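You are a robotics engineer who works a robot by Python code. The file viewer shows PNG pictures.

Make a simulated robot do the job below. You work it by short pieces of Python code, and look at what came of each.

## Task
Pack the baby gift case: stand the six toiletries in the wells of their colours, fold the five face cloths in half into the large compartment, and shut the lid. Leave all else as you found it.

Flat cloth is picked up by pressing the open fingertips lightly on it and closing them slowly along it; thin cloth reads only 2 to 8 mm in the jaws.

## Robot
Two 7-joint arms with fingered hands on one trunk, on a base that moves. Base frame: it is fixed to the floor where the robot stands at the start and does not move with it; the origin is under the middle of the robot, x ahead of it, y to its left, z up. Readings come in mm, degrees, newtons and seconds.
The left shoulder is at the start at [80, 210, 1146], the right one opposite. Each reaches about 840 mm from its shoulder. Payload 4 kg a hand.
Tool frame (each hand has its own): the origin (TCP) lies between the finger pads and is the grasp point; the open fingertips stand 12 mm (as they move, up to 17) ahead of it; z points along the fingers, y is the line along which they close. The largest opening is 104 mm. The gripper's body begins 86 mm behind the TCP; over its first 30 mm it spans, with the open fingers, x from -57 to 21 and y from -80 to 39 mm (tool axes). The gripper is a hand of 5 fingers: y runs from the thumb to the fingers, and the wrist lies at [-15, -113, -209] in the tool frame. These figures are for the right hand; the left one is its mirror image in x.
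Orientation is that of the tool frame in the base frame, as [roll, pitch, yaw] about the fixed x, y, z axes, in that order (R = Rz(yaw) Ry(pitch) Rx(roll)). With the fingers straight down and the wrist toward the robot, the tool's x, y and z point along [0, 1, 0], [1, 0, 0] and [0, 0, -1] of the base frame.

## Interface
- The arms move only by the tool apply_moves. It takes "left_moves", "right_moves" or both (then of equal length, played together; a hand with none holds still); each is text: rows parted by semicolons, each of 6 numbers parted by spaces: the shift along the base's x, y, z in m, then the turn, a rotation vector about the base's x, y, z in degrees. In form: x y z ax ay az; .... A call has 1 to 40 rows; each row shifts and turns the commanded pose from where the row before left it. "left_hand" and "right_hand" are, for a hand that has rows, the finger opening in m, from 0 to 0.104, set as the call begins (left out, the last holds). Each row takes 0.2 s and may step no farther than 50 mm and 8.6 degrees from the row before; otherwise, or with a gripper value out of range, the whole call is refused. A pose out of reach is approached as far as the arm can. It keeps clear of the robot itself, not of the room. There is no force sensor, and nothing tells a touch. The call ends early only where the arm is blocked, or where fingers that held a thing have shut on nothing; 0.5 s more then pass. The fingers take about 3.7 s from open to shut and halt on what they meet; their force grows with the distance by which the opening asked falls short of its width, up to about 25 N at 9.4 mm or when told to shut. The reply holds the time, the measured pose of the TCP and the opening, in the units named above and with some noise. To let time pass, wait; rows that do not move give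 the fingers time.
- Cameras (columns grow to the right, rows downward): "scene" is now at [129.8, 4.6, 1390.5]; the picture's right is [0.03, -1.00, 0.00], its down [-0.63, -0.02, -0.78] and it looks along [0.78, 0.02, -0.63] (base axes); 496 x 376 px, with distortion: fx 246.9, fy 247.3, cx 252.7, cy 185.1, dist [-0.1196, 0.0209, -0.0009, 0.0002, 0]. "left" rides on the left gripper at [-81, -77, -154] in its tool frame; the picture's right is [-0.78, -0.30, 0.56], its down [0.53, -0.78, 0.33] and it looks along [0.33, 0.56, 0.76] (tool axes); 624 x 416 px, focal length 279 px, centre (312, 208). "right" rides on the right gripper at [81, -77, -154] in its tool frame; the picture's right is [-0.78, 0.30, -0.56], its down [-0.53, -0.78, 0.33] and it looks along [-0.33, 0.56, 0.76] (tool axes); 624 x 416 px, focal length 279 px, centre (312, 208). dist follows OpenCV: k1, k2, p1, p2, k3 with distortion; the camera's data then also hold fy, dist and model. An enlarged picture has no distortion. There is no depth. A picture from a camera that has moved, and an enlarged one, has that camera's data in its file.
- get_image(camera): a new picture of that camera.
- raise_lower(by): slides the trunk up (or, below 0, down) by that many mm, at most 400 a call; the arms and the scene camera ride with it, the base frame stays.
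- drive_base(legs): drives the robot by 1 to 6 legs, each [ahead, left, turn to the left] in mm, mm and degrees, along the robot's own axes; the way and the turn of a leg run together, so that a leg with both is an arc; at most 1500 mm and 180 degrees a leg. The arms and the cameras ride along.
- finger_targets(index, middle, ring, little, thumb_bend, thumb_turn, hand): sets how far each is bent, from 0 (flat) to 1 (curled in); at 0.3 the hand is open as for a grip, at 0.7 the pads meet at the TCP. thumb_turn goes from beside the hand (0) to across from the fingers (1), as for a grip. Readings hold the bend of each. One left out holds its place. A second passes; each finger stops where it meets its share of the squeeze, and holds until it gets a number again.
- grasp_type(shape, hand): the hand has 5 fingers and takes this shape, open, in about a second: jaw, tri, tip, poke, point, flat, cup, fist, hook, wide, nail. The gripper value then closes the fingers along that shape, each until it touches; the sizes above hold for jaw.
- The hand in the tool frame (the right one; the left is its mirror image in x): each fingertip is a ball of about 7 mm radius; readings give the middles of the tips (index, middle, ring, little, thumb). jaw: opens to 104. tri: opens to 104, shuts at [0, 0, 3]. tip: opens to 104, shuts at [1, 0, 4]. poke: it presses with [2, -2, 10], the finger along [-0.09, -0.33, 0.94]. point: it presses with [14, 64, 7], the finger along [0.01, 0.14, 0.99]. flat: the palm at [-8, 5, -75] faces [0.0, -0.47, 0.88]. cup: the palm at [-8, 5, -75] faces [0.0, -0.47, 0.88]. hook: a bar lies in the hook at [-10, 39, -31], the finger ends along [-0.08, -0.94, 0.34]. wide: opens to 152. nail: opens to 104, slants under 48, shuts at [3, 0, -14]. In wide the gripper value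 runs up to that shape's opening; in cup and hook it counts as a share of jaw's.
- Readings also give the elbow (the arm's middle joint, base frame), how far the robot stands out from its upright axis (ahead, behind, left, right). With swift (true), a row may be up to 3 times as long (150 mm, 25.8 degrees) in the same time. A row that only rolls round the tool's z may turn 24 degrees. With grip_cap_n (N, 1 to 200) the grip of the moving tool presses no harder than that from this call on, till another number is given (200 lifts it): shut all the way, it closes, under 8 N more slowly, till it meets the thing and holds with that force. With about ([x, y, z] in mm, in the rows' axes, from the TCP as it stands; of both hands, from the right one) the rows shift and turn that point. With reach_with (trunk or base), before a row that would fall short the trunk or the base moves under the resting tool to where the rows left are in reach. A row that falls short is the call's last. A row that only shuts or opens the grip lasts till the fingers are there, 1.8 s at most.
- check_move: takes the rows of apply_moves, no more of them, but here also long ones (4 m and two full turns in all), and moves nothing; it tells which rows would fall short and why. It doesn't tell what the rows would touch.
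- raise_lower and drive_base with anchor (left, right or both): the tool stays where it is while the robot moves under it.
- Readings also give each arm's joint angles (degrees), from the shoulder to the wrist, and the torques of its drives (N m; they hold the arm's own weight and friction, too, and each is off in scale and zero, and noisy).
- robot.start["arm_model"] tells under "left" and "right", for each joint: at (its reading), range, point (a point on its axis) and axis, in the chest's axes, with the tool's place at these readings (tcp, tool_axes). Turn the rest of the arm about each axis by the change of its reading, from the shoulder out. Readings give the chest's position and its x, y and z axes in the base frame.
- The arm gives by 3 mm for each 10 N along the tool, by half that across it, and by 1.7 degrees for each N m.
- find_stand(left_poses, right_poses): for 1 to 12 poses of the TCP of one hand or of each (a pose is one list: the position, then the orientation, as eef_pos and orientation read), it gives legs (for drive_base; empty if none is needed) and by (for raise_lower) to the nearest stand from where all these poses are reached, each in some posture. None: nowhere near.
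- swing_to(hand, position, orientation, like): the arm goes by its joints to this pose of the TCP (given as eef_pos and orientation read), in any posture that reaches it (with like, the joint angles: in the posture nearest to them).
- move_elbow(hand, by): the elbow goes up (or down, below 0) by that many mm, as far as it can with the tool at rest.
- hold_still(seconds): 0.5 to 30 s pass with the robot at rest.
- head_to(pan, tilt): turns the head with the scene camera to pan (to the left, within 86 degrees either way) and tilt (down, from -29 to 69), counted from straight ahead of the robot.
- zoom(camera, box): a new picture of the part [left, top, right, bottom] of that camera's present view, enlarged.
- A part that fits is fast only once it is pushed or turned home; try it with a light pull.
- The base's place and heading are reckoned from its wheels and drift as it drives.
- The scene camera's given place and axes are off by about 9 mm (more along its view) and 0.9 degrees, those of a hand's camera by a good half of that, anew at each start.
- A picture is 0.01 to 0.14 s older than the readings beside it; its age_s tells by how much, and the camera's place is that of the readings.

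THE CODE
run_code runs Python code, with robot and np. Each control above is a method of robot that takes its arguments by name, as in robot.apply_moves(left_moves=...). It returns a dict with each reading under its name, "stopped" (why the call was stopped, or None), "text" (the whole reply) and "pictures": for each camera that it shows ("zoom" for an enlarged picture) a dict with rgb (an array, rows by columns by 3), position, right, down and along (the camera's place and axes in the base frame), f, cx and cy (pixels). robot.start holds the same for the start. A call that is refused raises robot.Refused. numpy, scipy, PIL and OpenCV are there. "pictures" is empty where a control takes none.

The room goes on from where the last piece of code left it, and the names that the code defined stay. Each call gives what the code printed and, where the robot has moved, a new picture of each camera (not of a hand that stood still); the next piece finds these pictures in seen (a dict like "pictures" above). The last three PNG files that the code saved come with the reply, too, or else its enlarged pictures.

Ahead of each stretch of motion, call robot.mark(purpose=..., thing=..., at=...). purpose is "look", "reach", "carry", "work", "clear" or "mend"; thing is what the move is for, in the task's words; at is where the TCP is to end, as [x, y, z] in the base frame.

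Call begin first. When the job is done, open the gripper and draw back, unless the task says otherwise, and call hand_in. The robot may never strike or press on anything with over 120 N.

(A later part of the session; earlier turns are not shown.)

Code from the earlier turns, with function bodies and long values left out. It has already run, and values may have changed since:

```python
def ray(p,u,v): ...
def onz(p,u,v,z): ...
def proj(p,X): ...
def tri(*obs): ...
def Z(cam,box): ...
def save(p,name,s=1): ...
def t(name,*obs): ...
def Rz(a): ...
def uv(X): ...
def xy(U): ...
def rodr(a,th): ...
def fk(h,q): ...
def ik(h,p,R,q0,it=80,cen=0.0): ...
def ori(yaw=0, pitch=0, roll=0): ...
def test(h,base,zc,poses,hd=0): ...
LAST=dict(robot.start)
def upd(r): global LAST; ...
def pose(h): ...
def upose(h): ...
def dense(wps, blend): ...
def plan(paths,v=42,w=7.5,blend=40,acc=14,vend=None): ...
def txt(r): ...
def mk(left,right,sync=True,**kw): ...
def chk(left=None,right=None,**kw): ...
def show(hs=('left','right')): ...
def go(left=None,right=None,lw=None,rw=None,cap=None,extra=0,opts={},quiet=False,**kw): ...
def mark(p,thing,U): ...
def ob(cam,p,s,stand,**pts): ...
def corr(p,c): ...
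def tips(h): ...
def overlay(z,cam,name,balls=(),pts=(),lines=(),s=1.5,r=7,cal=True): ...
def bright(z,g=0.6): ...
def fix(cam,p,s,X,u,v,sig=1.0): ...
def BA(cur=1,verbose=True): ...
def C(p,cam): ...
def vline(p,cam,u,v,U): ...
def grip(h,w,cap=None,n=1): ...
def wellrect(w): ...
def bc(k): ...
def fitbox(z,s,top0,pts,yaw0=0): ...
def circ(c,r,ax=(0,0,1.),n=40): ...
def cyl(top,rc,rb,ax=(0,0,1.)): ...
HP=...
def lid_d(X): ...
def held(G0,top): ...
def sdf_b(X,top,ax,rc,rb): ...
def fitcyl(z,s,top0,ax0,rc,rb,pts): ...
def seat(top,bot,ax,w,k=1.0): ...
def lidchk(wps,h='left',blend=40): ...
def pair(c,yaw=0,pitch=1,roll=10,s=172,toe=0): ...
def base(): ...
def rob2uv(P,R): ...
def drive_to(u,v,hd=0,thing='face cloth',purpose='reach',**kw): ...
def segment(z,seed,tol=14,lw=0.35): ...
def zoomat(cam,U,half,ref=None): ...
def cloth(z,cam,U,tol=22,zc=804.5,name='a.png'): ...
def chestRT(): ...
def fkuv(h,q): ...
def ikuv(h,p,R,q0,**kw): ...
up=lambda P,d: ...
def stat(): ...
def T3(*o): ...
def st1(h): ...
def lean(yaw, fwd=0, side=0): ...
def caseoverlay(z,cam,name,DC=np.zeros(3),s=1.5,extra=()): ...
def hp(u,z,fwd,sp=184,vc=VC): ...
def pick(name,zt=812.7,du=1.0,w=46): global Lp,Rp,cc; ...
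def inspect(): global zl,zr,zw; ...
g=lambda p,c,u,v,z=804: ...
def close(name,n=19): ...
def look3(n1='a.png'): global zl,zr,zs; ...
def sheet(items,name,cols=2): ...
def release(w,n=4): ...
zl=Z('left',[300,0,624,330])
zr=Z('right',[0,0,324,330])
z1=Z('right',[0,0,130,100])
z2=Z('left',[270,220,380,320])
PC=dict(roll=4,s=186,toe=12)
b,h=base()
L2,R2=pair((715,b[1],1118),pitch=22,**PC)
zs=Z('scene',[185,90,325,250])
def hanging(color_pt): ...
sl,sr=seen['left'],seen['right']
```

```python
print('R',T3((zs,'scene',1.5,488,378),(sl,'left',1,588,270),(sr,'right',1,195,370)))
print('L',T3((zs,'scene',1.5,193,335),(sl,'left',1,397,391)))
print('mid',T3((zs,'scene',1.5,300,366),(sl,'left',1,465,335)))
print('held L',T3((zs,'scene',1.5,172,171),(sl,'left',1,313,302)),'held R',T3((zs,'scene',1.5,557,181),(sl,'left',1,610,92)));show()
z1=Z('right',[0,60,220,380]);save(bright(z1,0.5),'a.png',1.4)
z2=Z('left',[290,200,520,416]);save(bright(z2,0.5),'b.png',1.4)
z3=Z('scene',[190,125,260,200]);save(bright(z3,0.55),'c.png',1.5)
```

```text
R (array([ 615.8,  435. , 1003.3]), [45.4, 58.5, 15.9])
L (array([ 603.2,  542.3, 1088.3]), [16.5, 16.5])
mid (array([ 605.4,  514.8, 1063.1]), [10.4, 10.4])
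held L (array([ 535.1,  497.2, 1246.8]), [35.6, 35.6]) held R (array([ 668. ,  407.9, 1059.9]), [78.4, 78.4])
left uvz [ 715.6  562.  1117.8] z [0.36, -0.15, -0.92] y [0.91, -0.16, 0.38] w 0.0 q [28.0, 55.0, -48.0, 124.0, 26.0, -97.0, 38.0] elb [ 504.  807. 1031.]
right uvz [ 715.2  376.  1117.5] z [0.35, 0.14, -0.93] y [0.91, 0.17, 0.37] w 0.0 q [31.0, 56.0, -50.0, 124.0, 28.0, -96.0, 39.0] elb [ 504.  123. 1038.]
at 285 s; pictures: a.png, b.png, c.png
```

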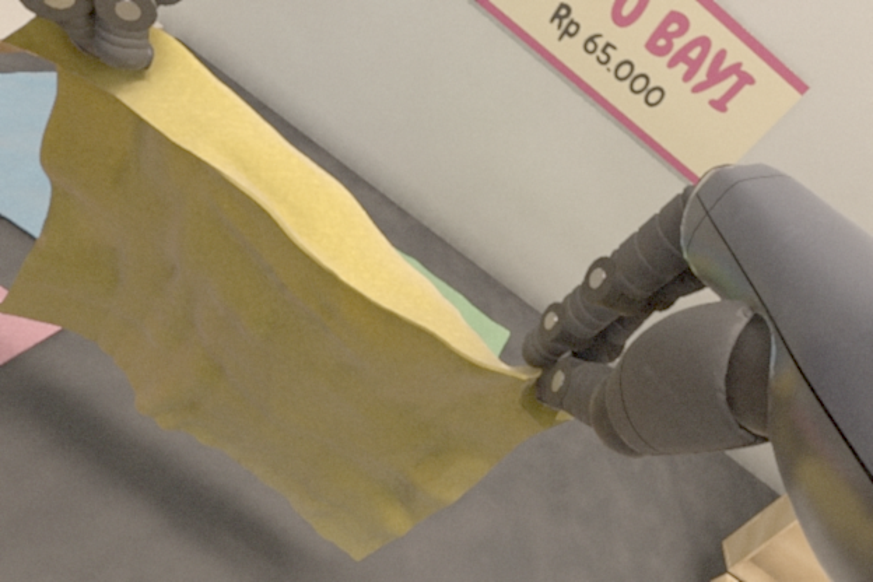

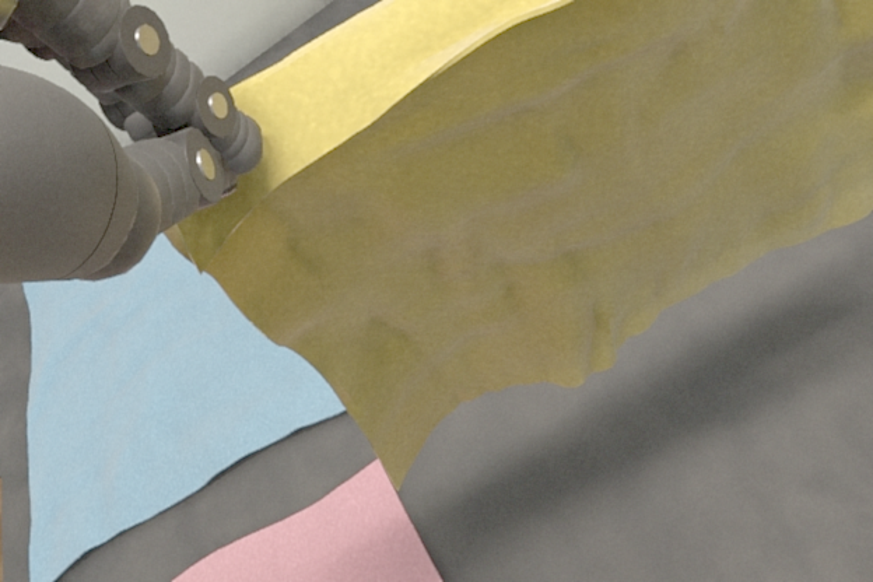

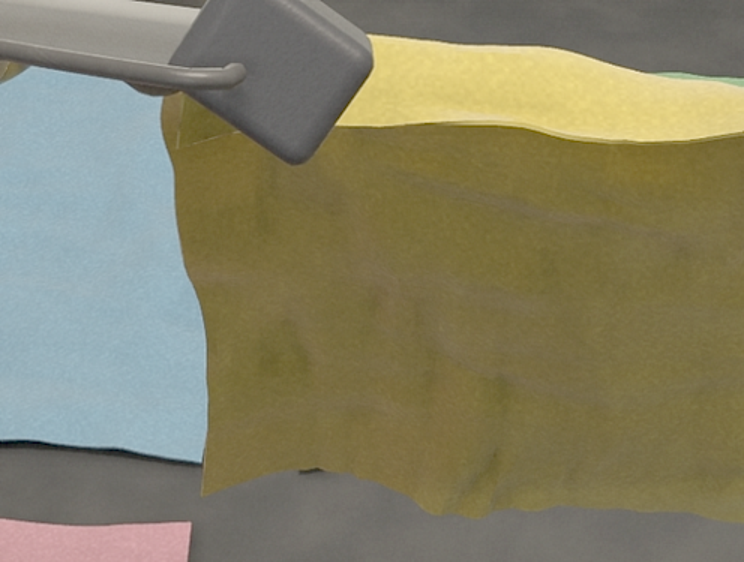

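```python
print('L',T3((z3,'scene',1.5,203,496),(z2,'left',1.4,399,492)))
print('dip',T3((z3,'scene',1.5,315,467),(z2,'left',1.4,480,396)))
print('mid',T3((z3,'scene',1.5,470,518),(z2,'left',1.4,572,387),(z1,'right',1.4,137,411)))
z4=Z('scene',[250,125,320,205]);z5=Z('left',[500,70,624,300])
print('R',T3((seen['scene'],'scene',1,291,197),(seen['left'],'left',1,588,270),(z1,'right',1.4,357,560)))
print('held L',T3((z3,'scene',1.5,178,148),(z2,'left',1.4,201,272)))
save(bright(z4,0.6),'a.png',1.5);save(bright(z5,0.6),'b.png',1.5)
```

```text
L (array([719. , 604.2, 918.3]), [0.0, 0.0])
dip (array([728.7, 560.5, 924. ]), [4.2, 4.2])
mid (array([722. , 519.8, 904.5]), [9.7, 6.2, 3.5])
R (array([728.6, 368.3, 877.3]), [4.7, 1.7, 4.5])
held L (array([ 705.8,  579.6, 1097. ]), [0.2, 0.2])
at 285 s; pictures: a.png, b.png
```

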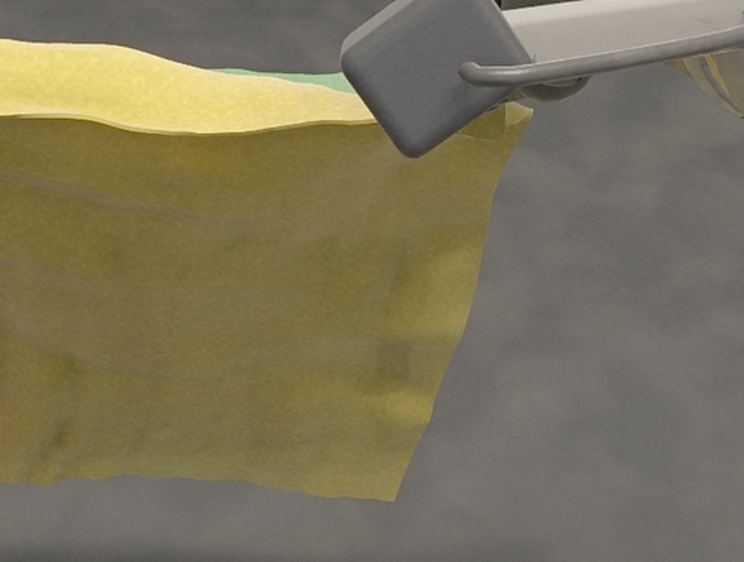

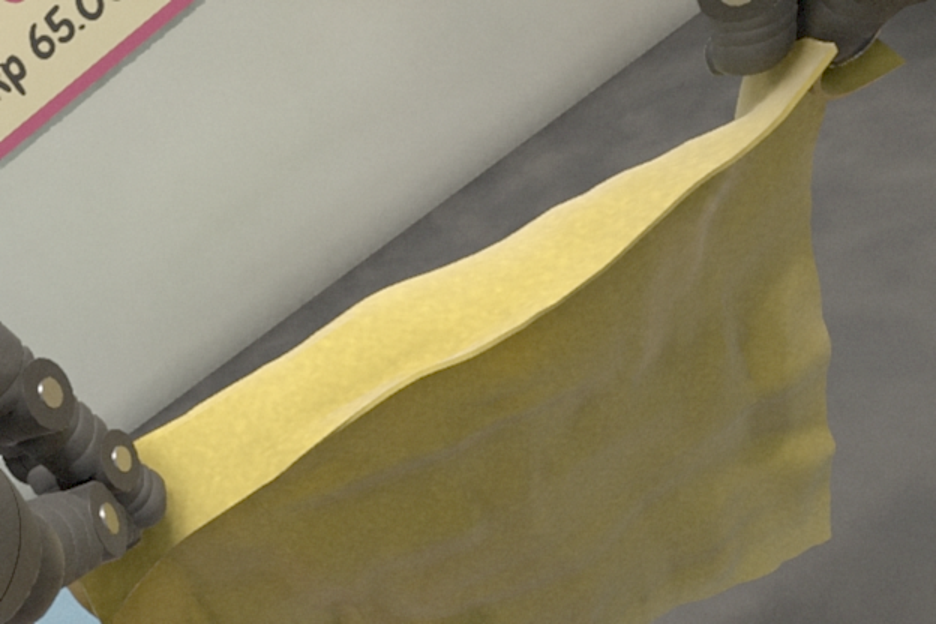

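```python
def hp2(u,z,pitch,vc,dz=0,du=0,s=184,roll=4,toe=12):
    L,R=pair((u,vc,z),pitch=pitch,roll=roll,s=s,toe=toe);return up(L,[du/2,0,dz/2]),up(R,[-du/2,0,-dz/2])
L2,R2=hp2(715,1120,22,b[1],dz=-30,s=182)
mark('carry','yellow face cloth to the large compartment',(700,-40,1105))
go(left=[L2],right=[R2],v=10,acc=6,quiet=True)
drive_to(226,-133,0,'yellow face cloth to the large compartment','carry')
upd(robot.hold_still(seconds=0.7))
def hangviews():
    global zs,zl,zr
    zs=Z('scene',[185,110,335,290]);caseoverlay(bright(zs,0.7),'scene','a.png',s=2)
    zl=Z('left',[300,60,624,416]);zr=Z('right',[0,60,324,416]);save(bright(zl,0.6),'b.png',1.5);save(bright(zr,0.55),'c.png',1.5);show()
hangviews()
```

```text
base (array([ 226. , -144.9,    0. ]), 1.0) None
left uvz [ 716.1  -45.7 1105.2] z [0.35, -0.13, -0.93] y [0.92, -0.15, 0.37] w 0.0 q [29.0, 52.0, -50.0, 124.0, 23.0, -96.0, 37.0] elb [ 494.  197. 1021.]
right uvz [ 718.1 -227.5 1135. ] z [0.35, 0.14, -0.93] y [0.91, 0.18, 0.37] w 0.0 q [29.0, 60.0, -47.0, 123.0, 30.0, -99.0, 40.0] elb [ 525. -481. 1054.]
at 291 s; pictures: scene, right, left, a.png, b.png, c.png
```

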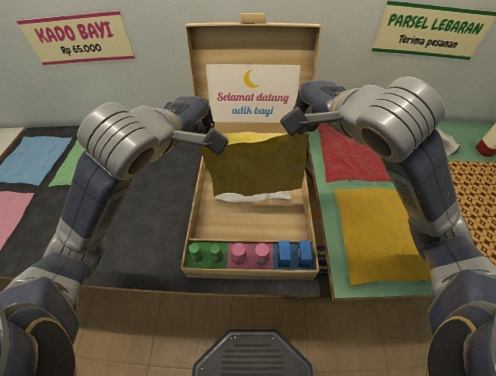

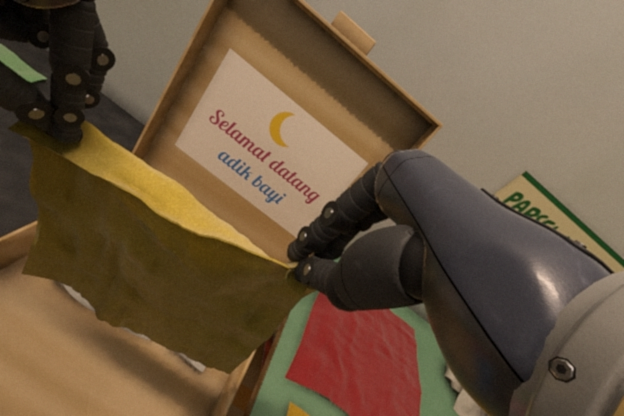

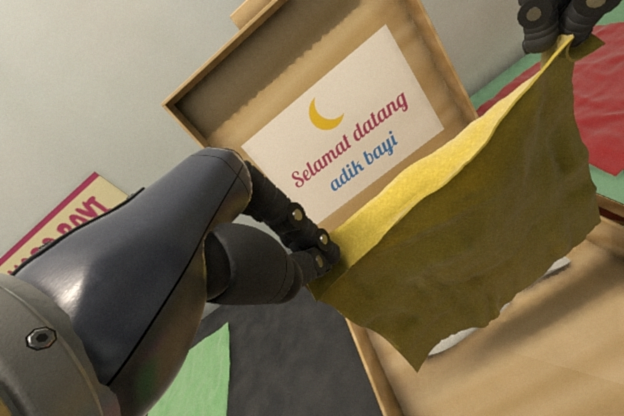

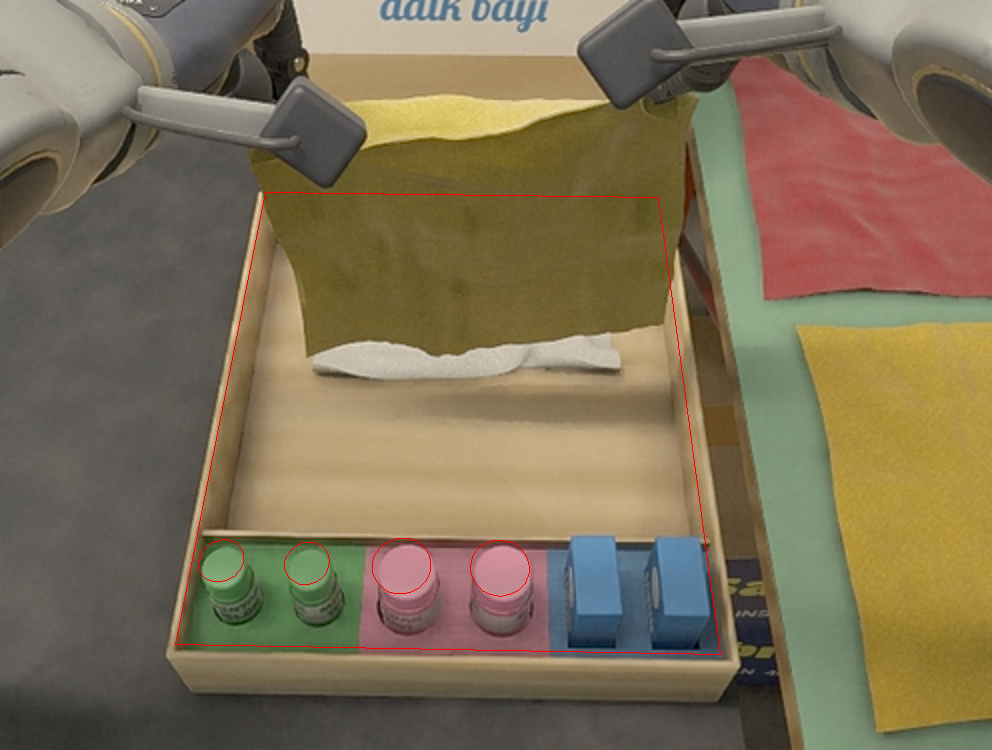

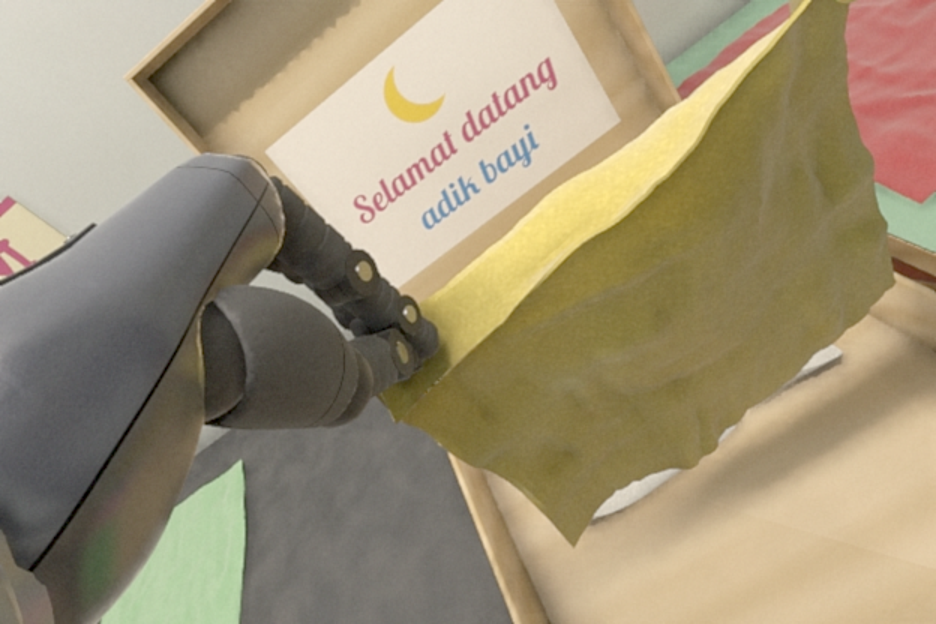

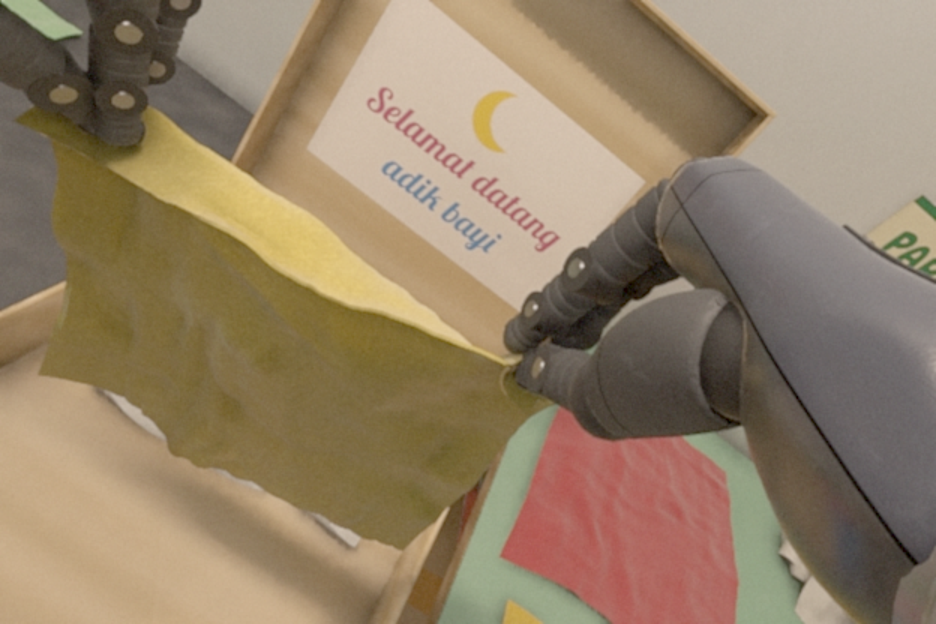

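```python
print('L',T3((zs,'scene',2,307,358),(zl,'left',1.5,574,547),(zr,'right',1.5,40,375)))
print('R',T3((zs,'scene',2,662,324),(zl,'left',1.5,895,283),(zr,'right',1.5,403,549)))
print('held L',T3((zl,'left',1.5,396,423),(zr,'right',1.5,14,121)))
print('held mid',T3((zl,'left',1.5,600,232),(zs,'scene',2,480,134)))
```

```text
L (array([717.6, -30.1, 895.5]), [0.4, 0.5, 0.3])
R (array([ 742.7, -267.4,  904.3]), [0.6, 0.6, 1.0])
held L (array([ 703.3,  -28.2, 1087.1]), [0.3, 0.3])
held mid (array([ 760.4, -143.5, 1053.9]), [1.7, 1.7])
at 291 s; pictures: none, as the robot has not moved
```

```python
path=[hp2(640,1075,20,-127,-28,14,182),hp2(643,1038,18,-127,-26,14,182),hp2(712,968,12,-128,-24,8,182),hp2(778,903,6,-130,-22,0,182)]
chk(left=[a for a,_ in path],right=[x for _,x in path])
mark('work','yellow face cloth (lay its first half in the large compartment)',path[-1][0][0])
go(left=[a for a,_ in path],right=[x for _,x in path],v=20,acc=7,blend=18,extra=1)
def caseviews():
    global zs,zl,zr
    zs=Z('scene',[185,150,325,260]);save(bright(zs,0.9),'a.png',2)
    zl=Z('left',[300,30,624,416]);zr=Z('right',[0,30,324,416]);save(bright(zl,0.8),'b.png',1.5);save(bright(zr,0.7),'c.png',1.5)
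caseviews()
```

```text
10 rows: every row is in reach
left fingertips at the last pose, as now bent (base frame): [[738.0, 242.0, 890.0], [743.0, 260.0, 889.0], [721.0, 278.0, 955.0], [717.0, 290.0, 959.0], [736.0, 250.0, 890.0]]
right fingertips at the last pose, as now bent (base frame): [[801.0, 92.0, 911.0], [808.0, 75.0, 910.0], [811.0, 52.0, 977.0], [817.0, 41.0, 981.0], [800.0, 79.0, 910.0]]
left uvz [777.5 -38.7 891.8] z [0.09, -0.09, -0.99] y [0.97, -0.2, 0.11] w 0.0 q [35.0, 36.0, -63.0, 96.0, 21.0, -69.0, 24.0] elb [429. 185. 968.]
right uvz [ 777.7 -220.7  914.1] z [0.09, 0.09, -0.99] y [0.97, 0.2, 0.11] w 0.0 q [35.0, 42.0, -67.0, 98.0, 22.0, -73.0, 32.0] elb [ 459. -473.  986.]
at 296 s; pictures: scene, right, left, a.png, b.png, c.png
```

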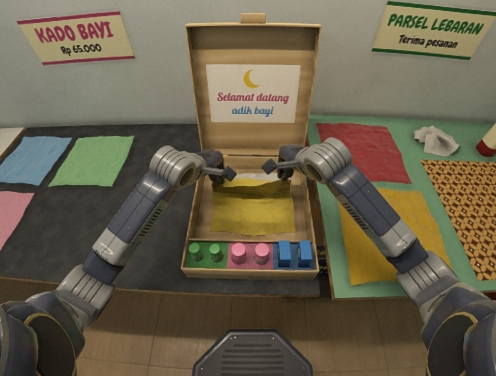

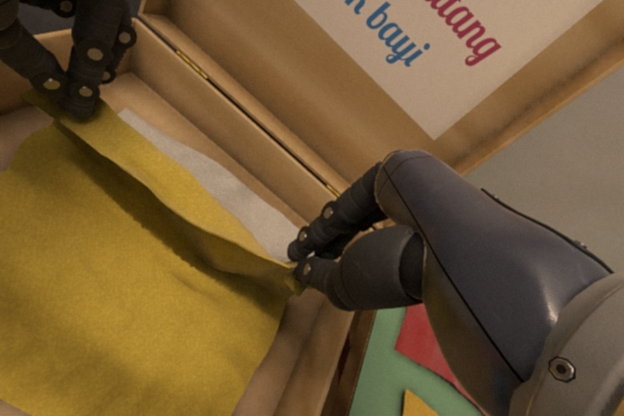

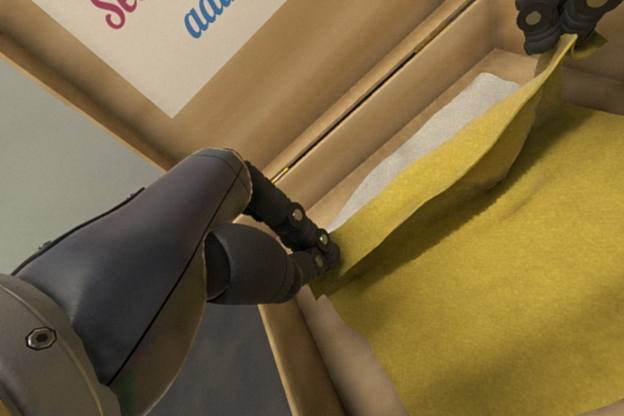

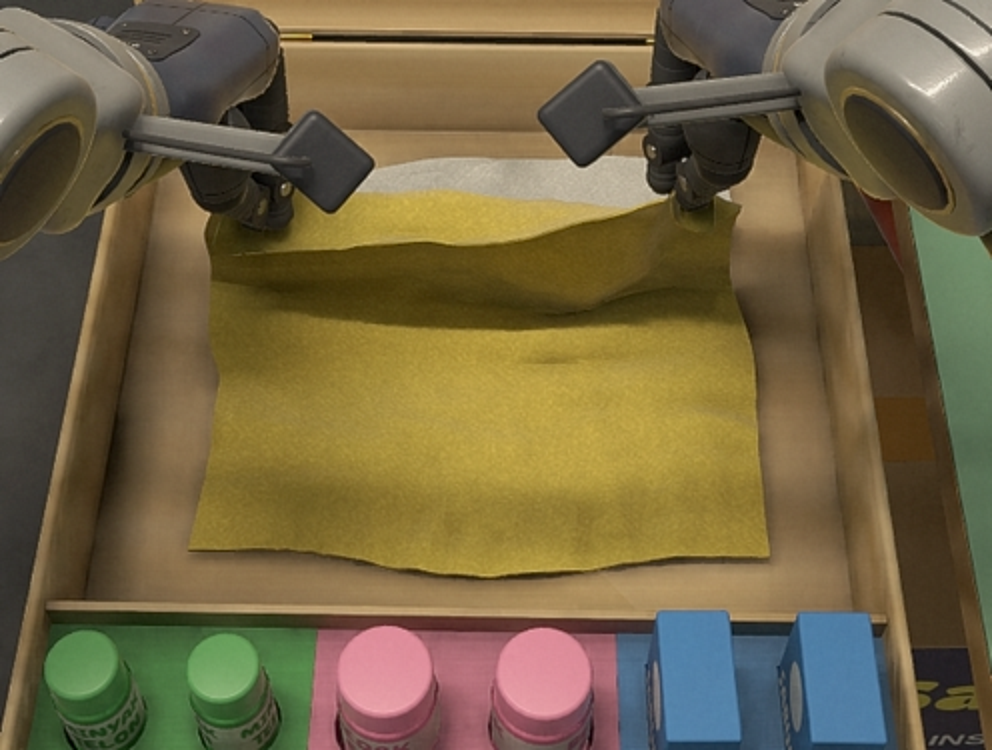

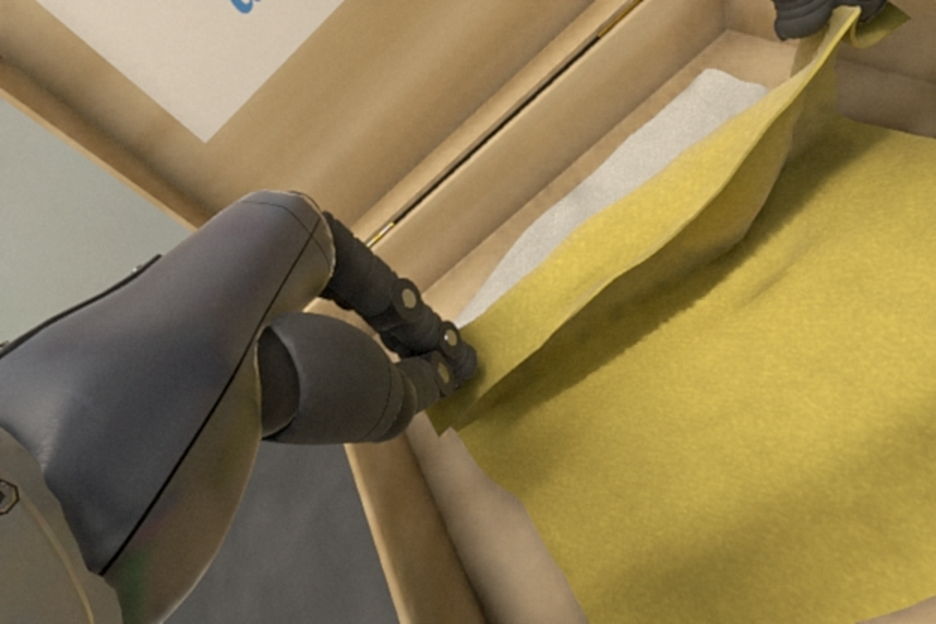

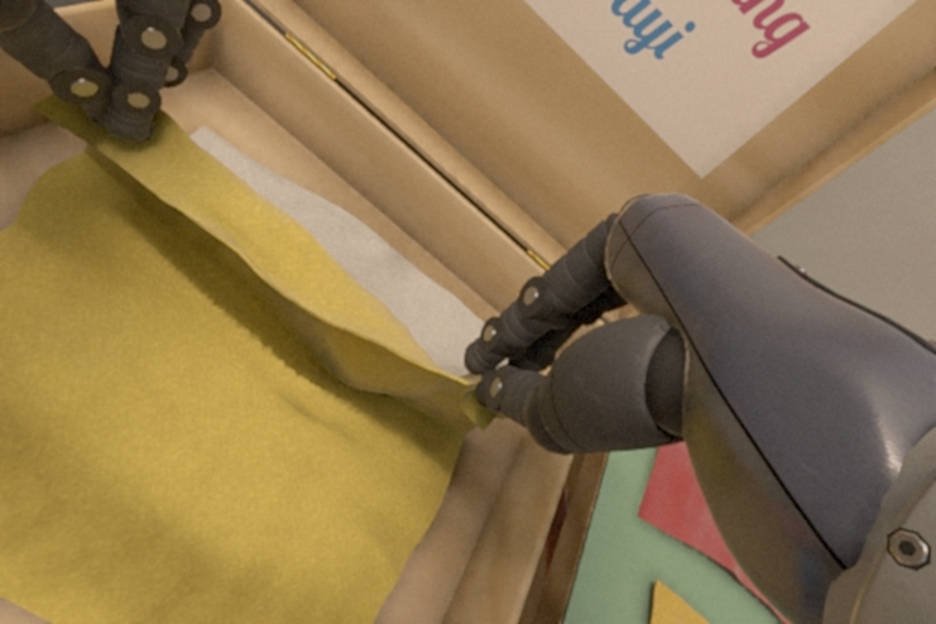

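```python
import inspect as _ins
stat()
for px,py in [(189,550),(769,557),(480,577)]:
    print(uv(onz(C(zs,'scene'),px/2,py/2,807)))
caseviews()
```

```text
left cmd-z 892.0 z 891.8 w 0.0 tips z [889.4 888.4 889.9] tq [1.12, 7.2, 4.49, 3.7, -0.39, 1.2, 0.06]
right cmd-z 914.0 z 914.1 w 0.0 tips z [910.8 911.1 910.3] tq [0.68, 9.22, 3.77, 5.44, -0.5, 0.52, 0.06]
[658.2 -12.5 807. ]
[ 658.2 -257.5  807. ]
[ 647.4 -135.8  807. ]
at 296 s; pictures: a.png, b.png, c.png
```

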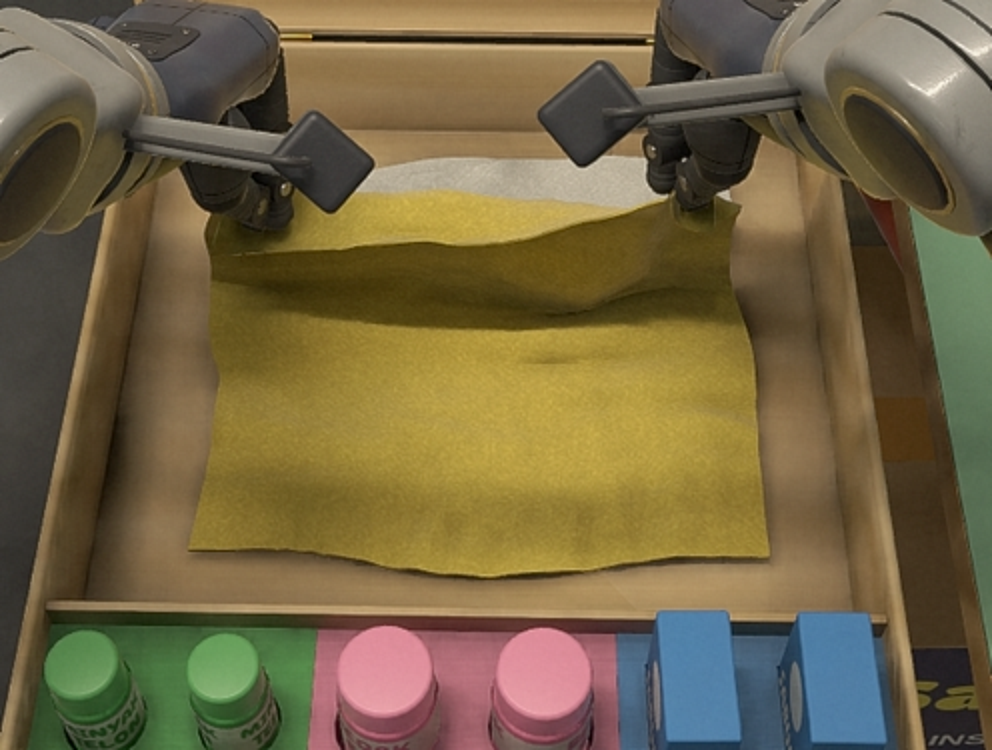

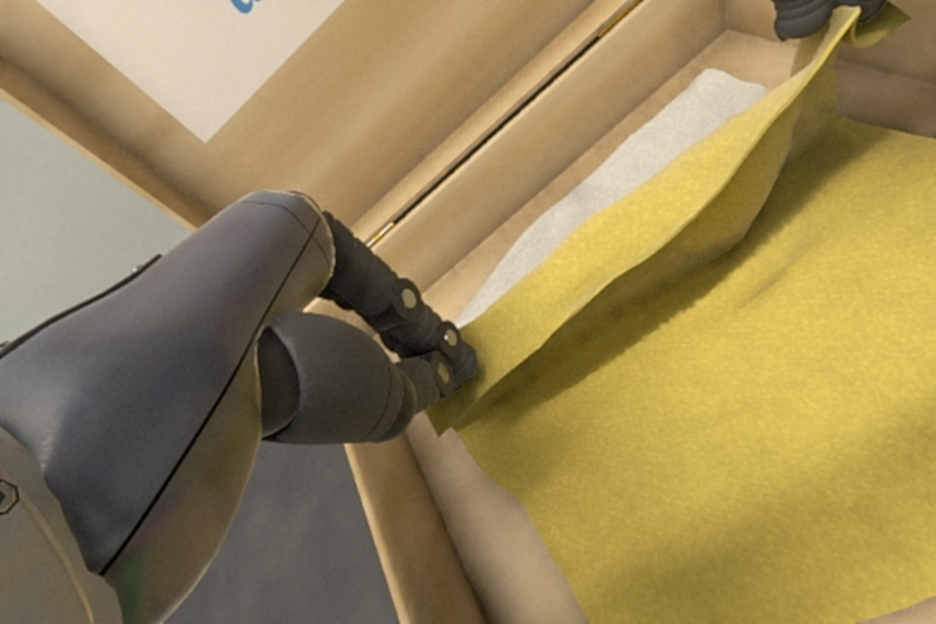

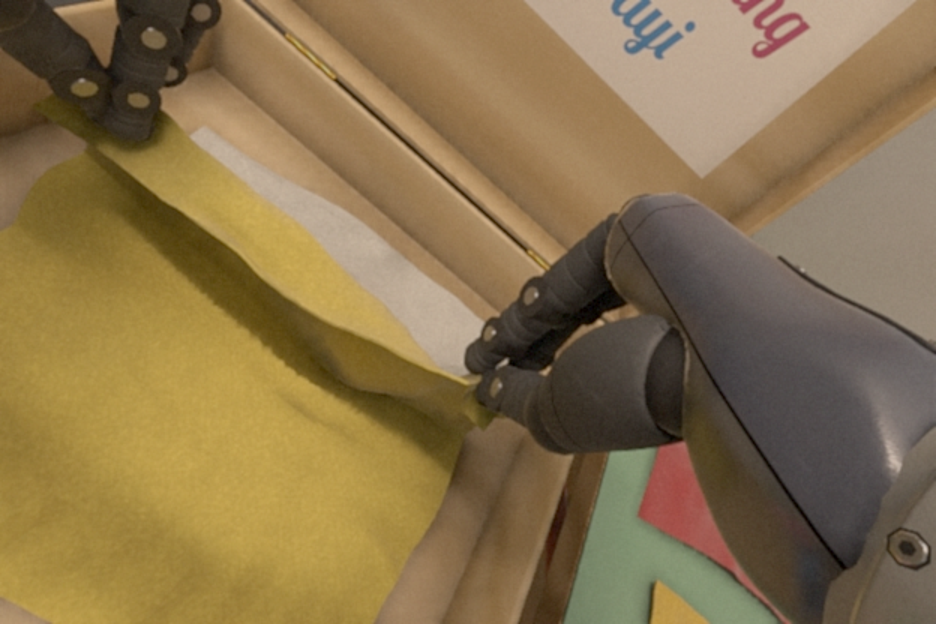

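```python
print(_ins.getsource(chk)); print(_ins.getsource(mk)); print(type(HP), np.array(HP).shape if not isinstance(HP,dict) else HP.keys())
W=[hp2(735,890,2,-132,-18,6,183),hp2(698,860,-2,-134,-9,14,184),hp2(683,832,-4,-134,0,16,184)]
print(chk([w[0] for w in W],[w[1] for w in W]))
for w in W[-1:]:
    for h,(p,R) in zip(('left','right'),w):
        P=np.array(HP)*([-1,1,1] if h=='left' else [1,1,1])
        Q=p+P@R.T
        print(h,Q[Q[:,2]<900].min(0),Q[Q[:,2]<900].max(0))
```

```text
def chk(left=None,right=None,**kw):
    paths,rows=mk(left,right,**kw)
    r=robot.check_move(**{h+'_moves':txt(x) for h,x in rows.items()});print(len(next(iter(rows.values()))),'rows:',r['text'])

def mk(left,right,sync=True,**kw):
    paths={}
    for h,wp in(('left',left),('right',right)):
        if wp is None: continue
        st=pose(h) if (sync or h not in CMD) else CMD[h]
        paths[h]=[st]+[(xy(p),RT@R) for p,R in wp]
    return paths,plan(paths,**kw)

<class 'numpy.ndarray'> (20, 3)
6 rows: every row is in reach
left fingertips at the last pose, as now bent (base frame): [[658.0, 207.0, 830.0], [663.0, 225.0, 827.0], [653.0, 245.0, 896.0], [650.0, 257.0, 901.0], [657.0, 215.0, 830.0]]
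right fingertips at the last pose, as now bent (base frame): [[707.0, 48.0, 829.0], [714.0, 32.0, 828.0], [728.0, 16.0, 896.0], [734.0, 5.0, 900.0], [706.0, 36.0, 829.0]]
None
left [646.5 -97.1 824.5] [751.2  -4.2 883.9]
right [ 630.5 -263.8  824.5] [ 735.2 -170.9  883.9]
at 296 s; pictures: scene
```

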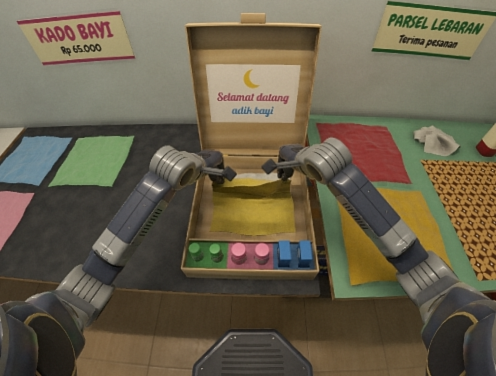

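```python
mark('work','yellow face cloth (fold it in half)',W[-1][0][0])
go(left=[w[0] for w in W],right=[w[1] for w in W],v=18)
caseviews()
```

```text
left uvz [690.7 -41.7 832.2] z [-0.08, -0.05, -1.0] y [0.98, -0.21, -0.07] w 0.0 q [45.0, 23.0, -72.0, 102.0, 15.0, -76.0, 22.0] elb [367. 164. 937.]
right uvz [ 674.1 -226.   832.2] z [-0.08, 0.05, -1.0] y [0.97, 0.22, -0.07] w 0.0 q [53.0, 25.0, -84.0, 106.0, 15.0, -76.0, 28.0] elb [ 371. -461.  943.]
at 298 s; pictures: scene, right, left, a.png, b.png, c.png
```

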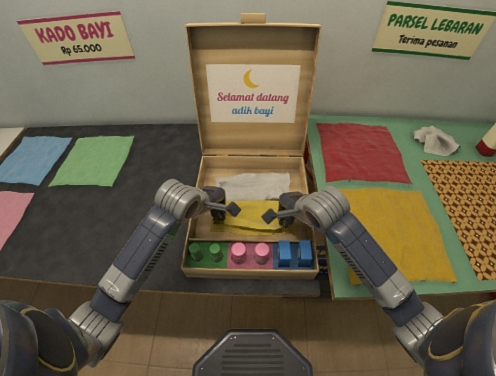

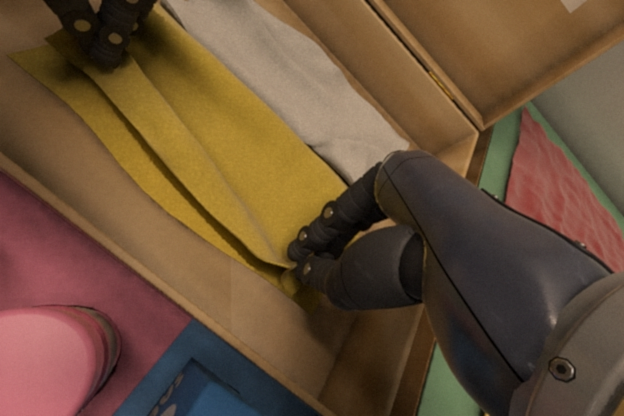

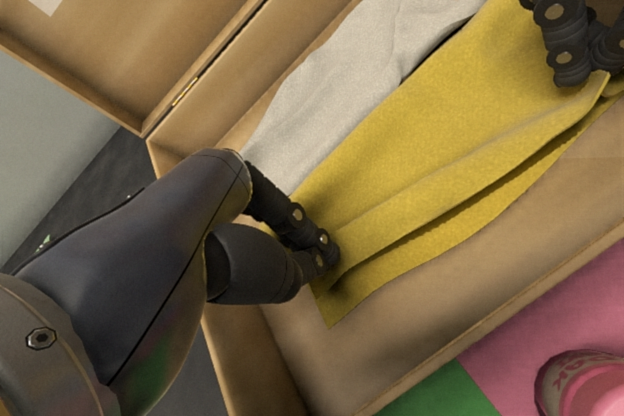

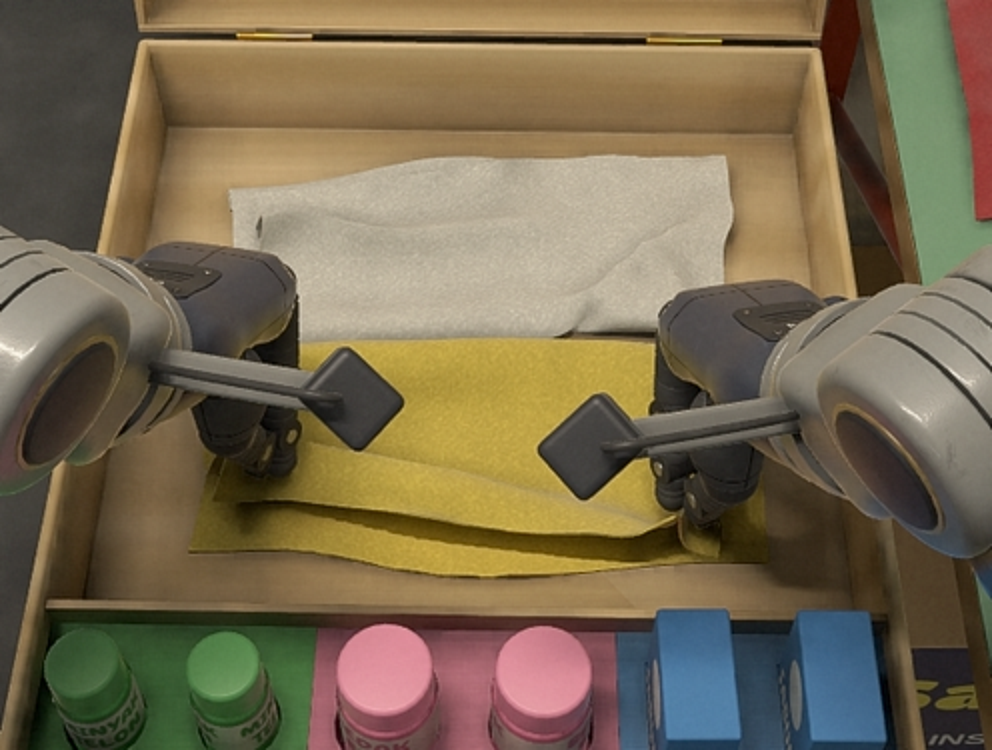

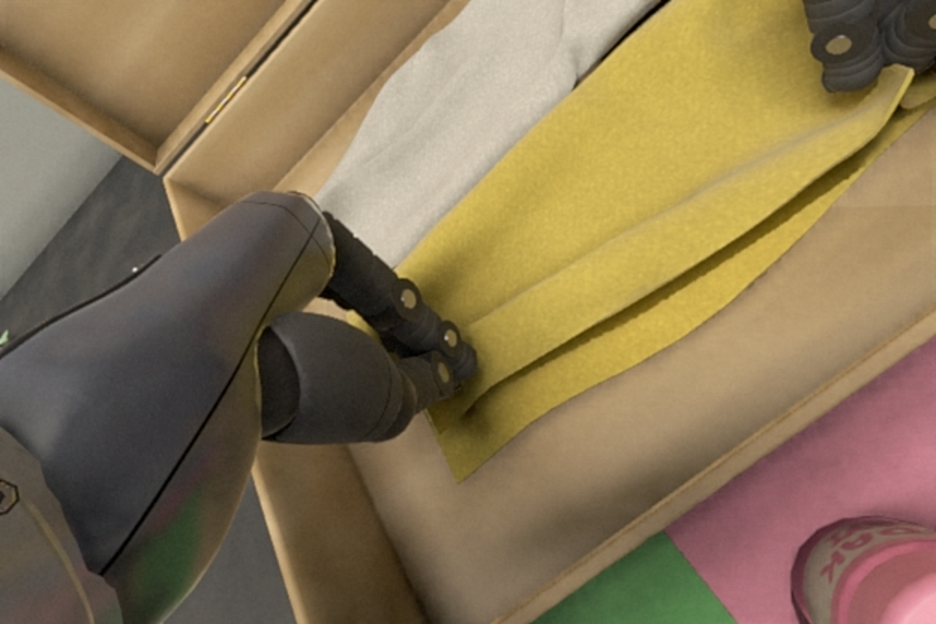

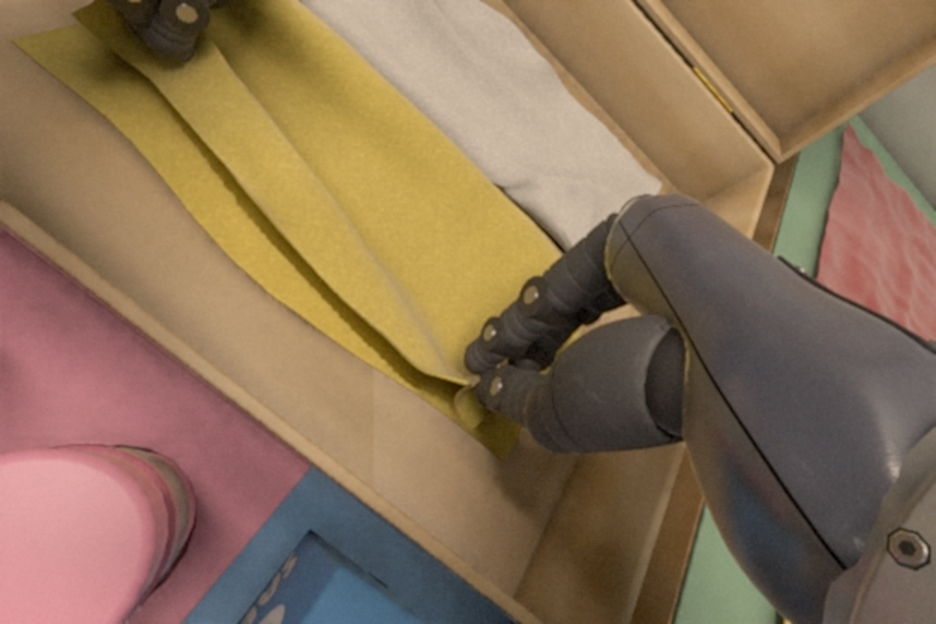

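```python
print(T3((zs,'scene',2,212,502),(zr,'right',1.5,73,17)))
print(uv(onz(C(zs,'scene'),720/2,556/2,812)),uv(onz(C(zs,'scene'),765/2,561/2,807)))
for px,py in [(300,341),(480,339),(650,344)]: print(uv(onz(C(zs,'scene'),px/2,py/2,813)))
za=zoomat('scene',np.array([668,-235,818]),45);save(bright(za,0.7),'a.png',1.5)
zb=Z('right',[270,220,370,320]);save(bright(zb,0.6),'b.png',1.5)
zc=Z('left',[540,30,624,130]);save(bright(zc,0.7),'c.png',1.5)
```

```text
(array([674.4, -21.9, 817.8]), [0.3, 0.3])
[ 655.3 -236.2  812. ] [ 655.8 -255.7  807. ]
[760.7 -51.8 813. ]
[ 762.8 -134.2  813. ]
[ 761.1 -212.   813. ]
at 298 s; pictures: a.png, b.png, c.png
```

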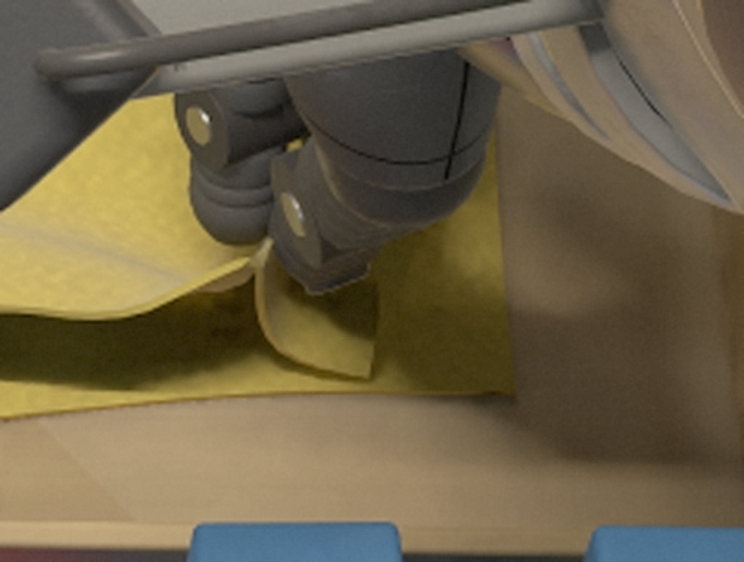

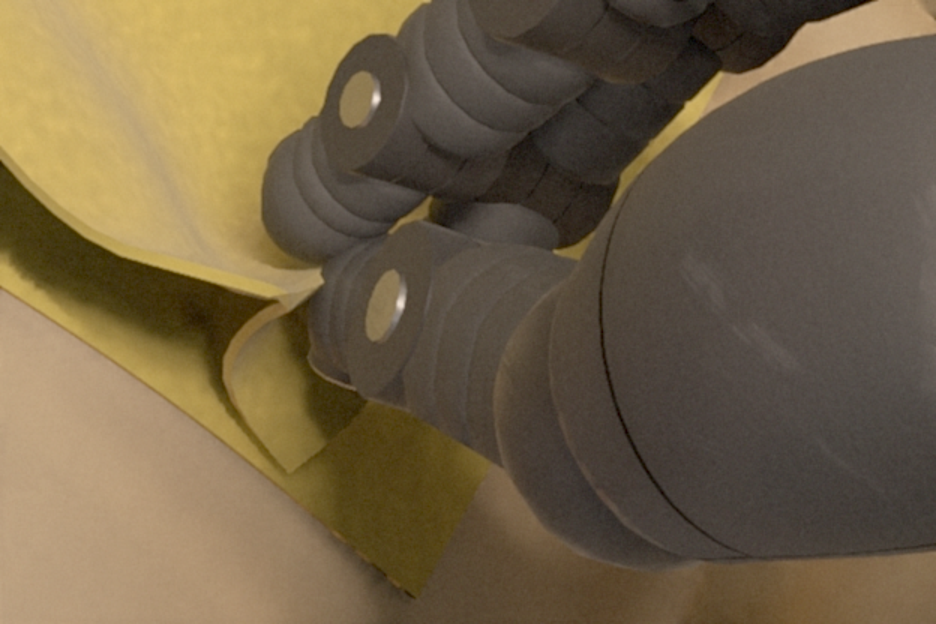

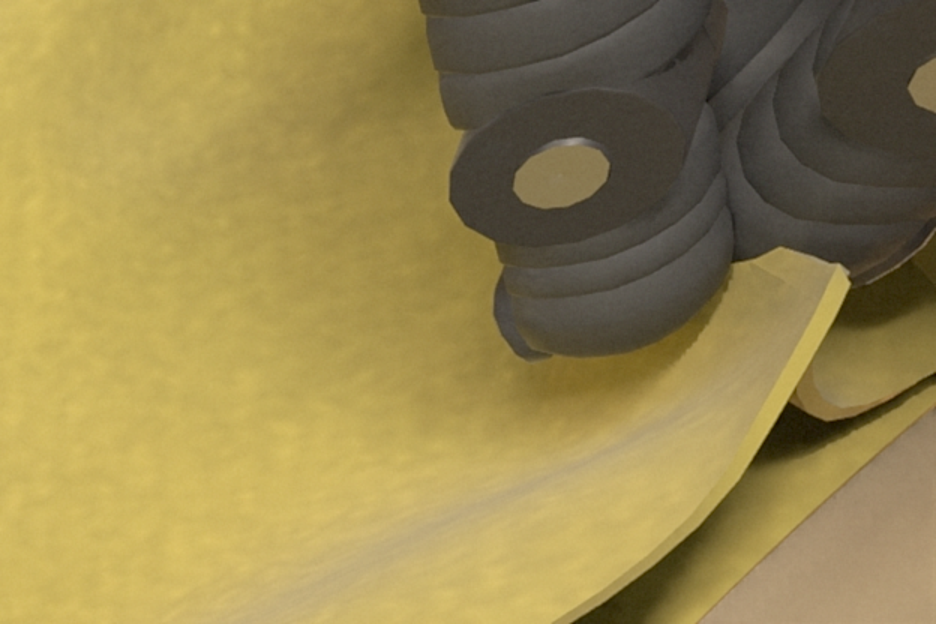

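```python
Lp,Rp=hp2(680,826,-4,-134,0,10,195)
mark('work','yellow face cloth (fold it in half)',Lp[0])
go(left=[Lp],right=[Rp],v=8,quiet=True)
mark('clear','yellow face cloth',Lp[0]+[10,0,70])
release(34,5)
L2,R2=hp2(690,905,2,-134,0,6,205)
go(left=[up(Lp,[0,0,25]),L2],right=[up(Rp,[0,0,25]),R2],v=20)
caseviews()
```

```text
None 31.9 33.8
left uvz [692.3 -31.4 904.9] z [0.02, -0.08, -1.0] y [0.98, -0.2, 0.04] w 31.9 q [45.0, 27.0, -69.0, 113.0, 17.0, -82.0, 23.0] elb [379. 179. 945.]
right uvz [ 686.7 -236.7  905.6] z [0.02, 0.08, -1.0] y [0.98, 0.2, 0.04] w 33.8 q [50.0, 30.0, -77.0, 115.0, 18.0, -82.0, 30.0] elb [ 391. -475.  955.]
at 302 s; pictures: scene, right, left, a.png, b.png, c.png
```

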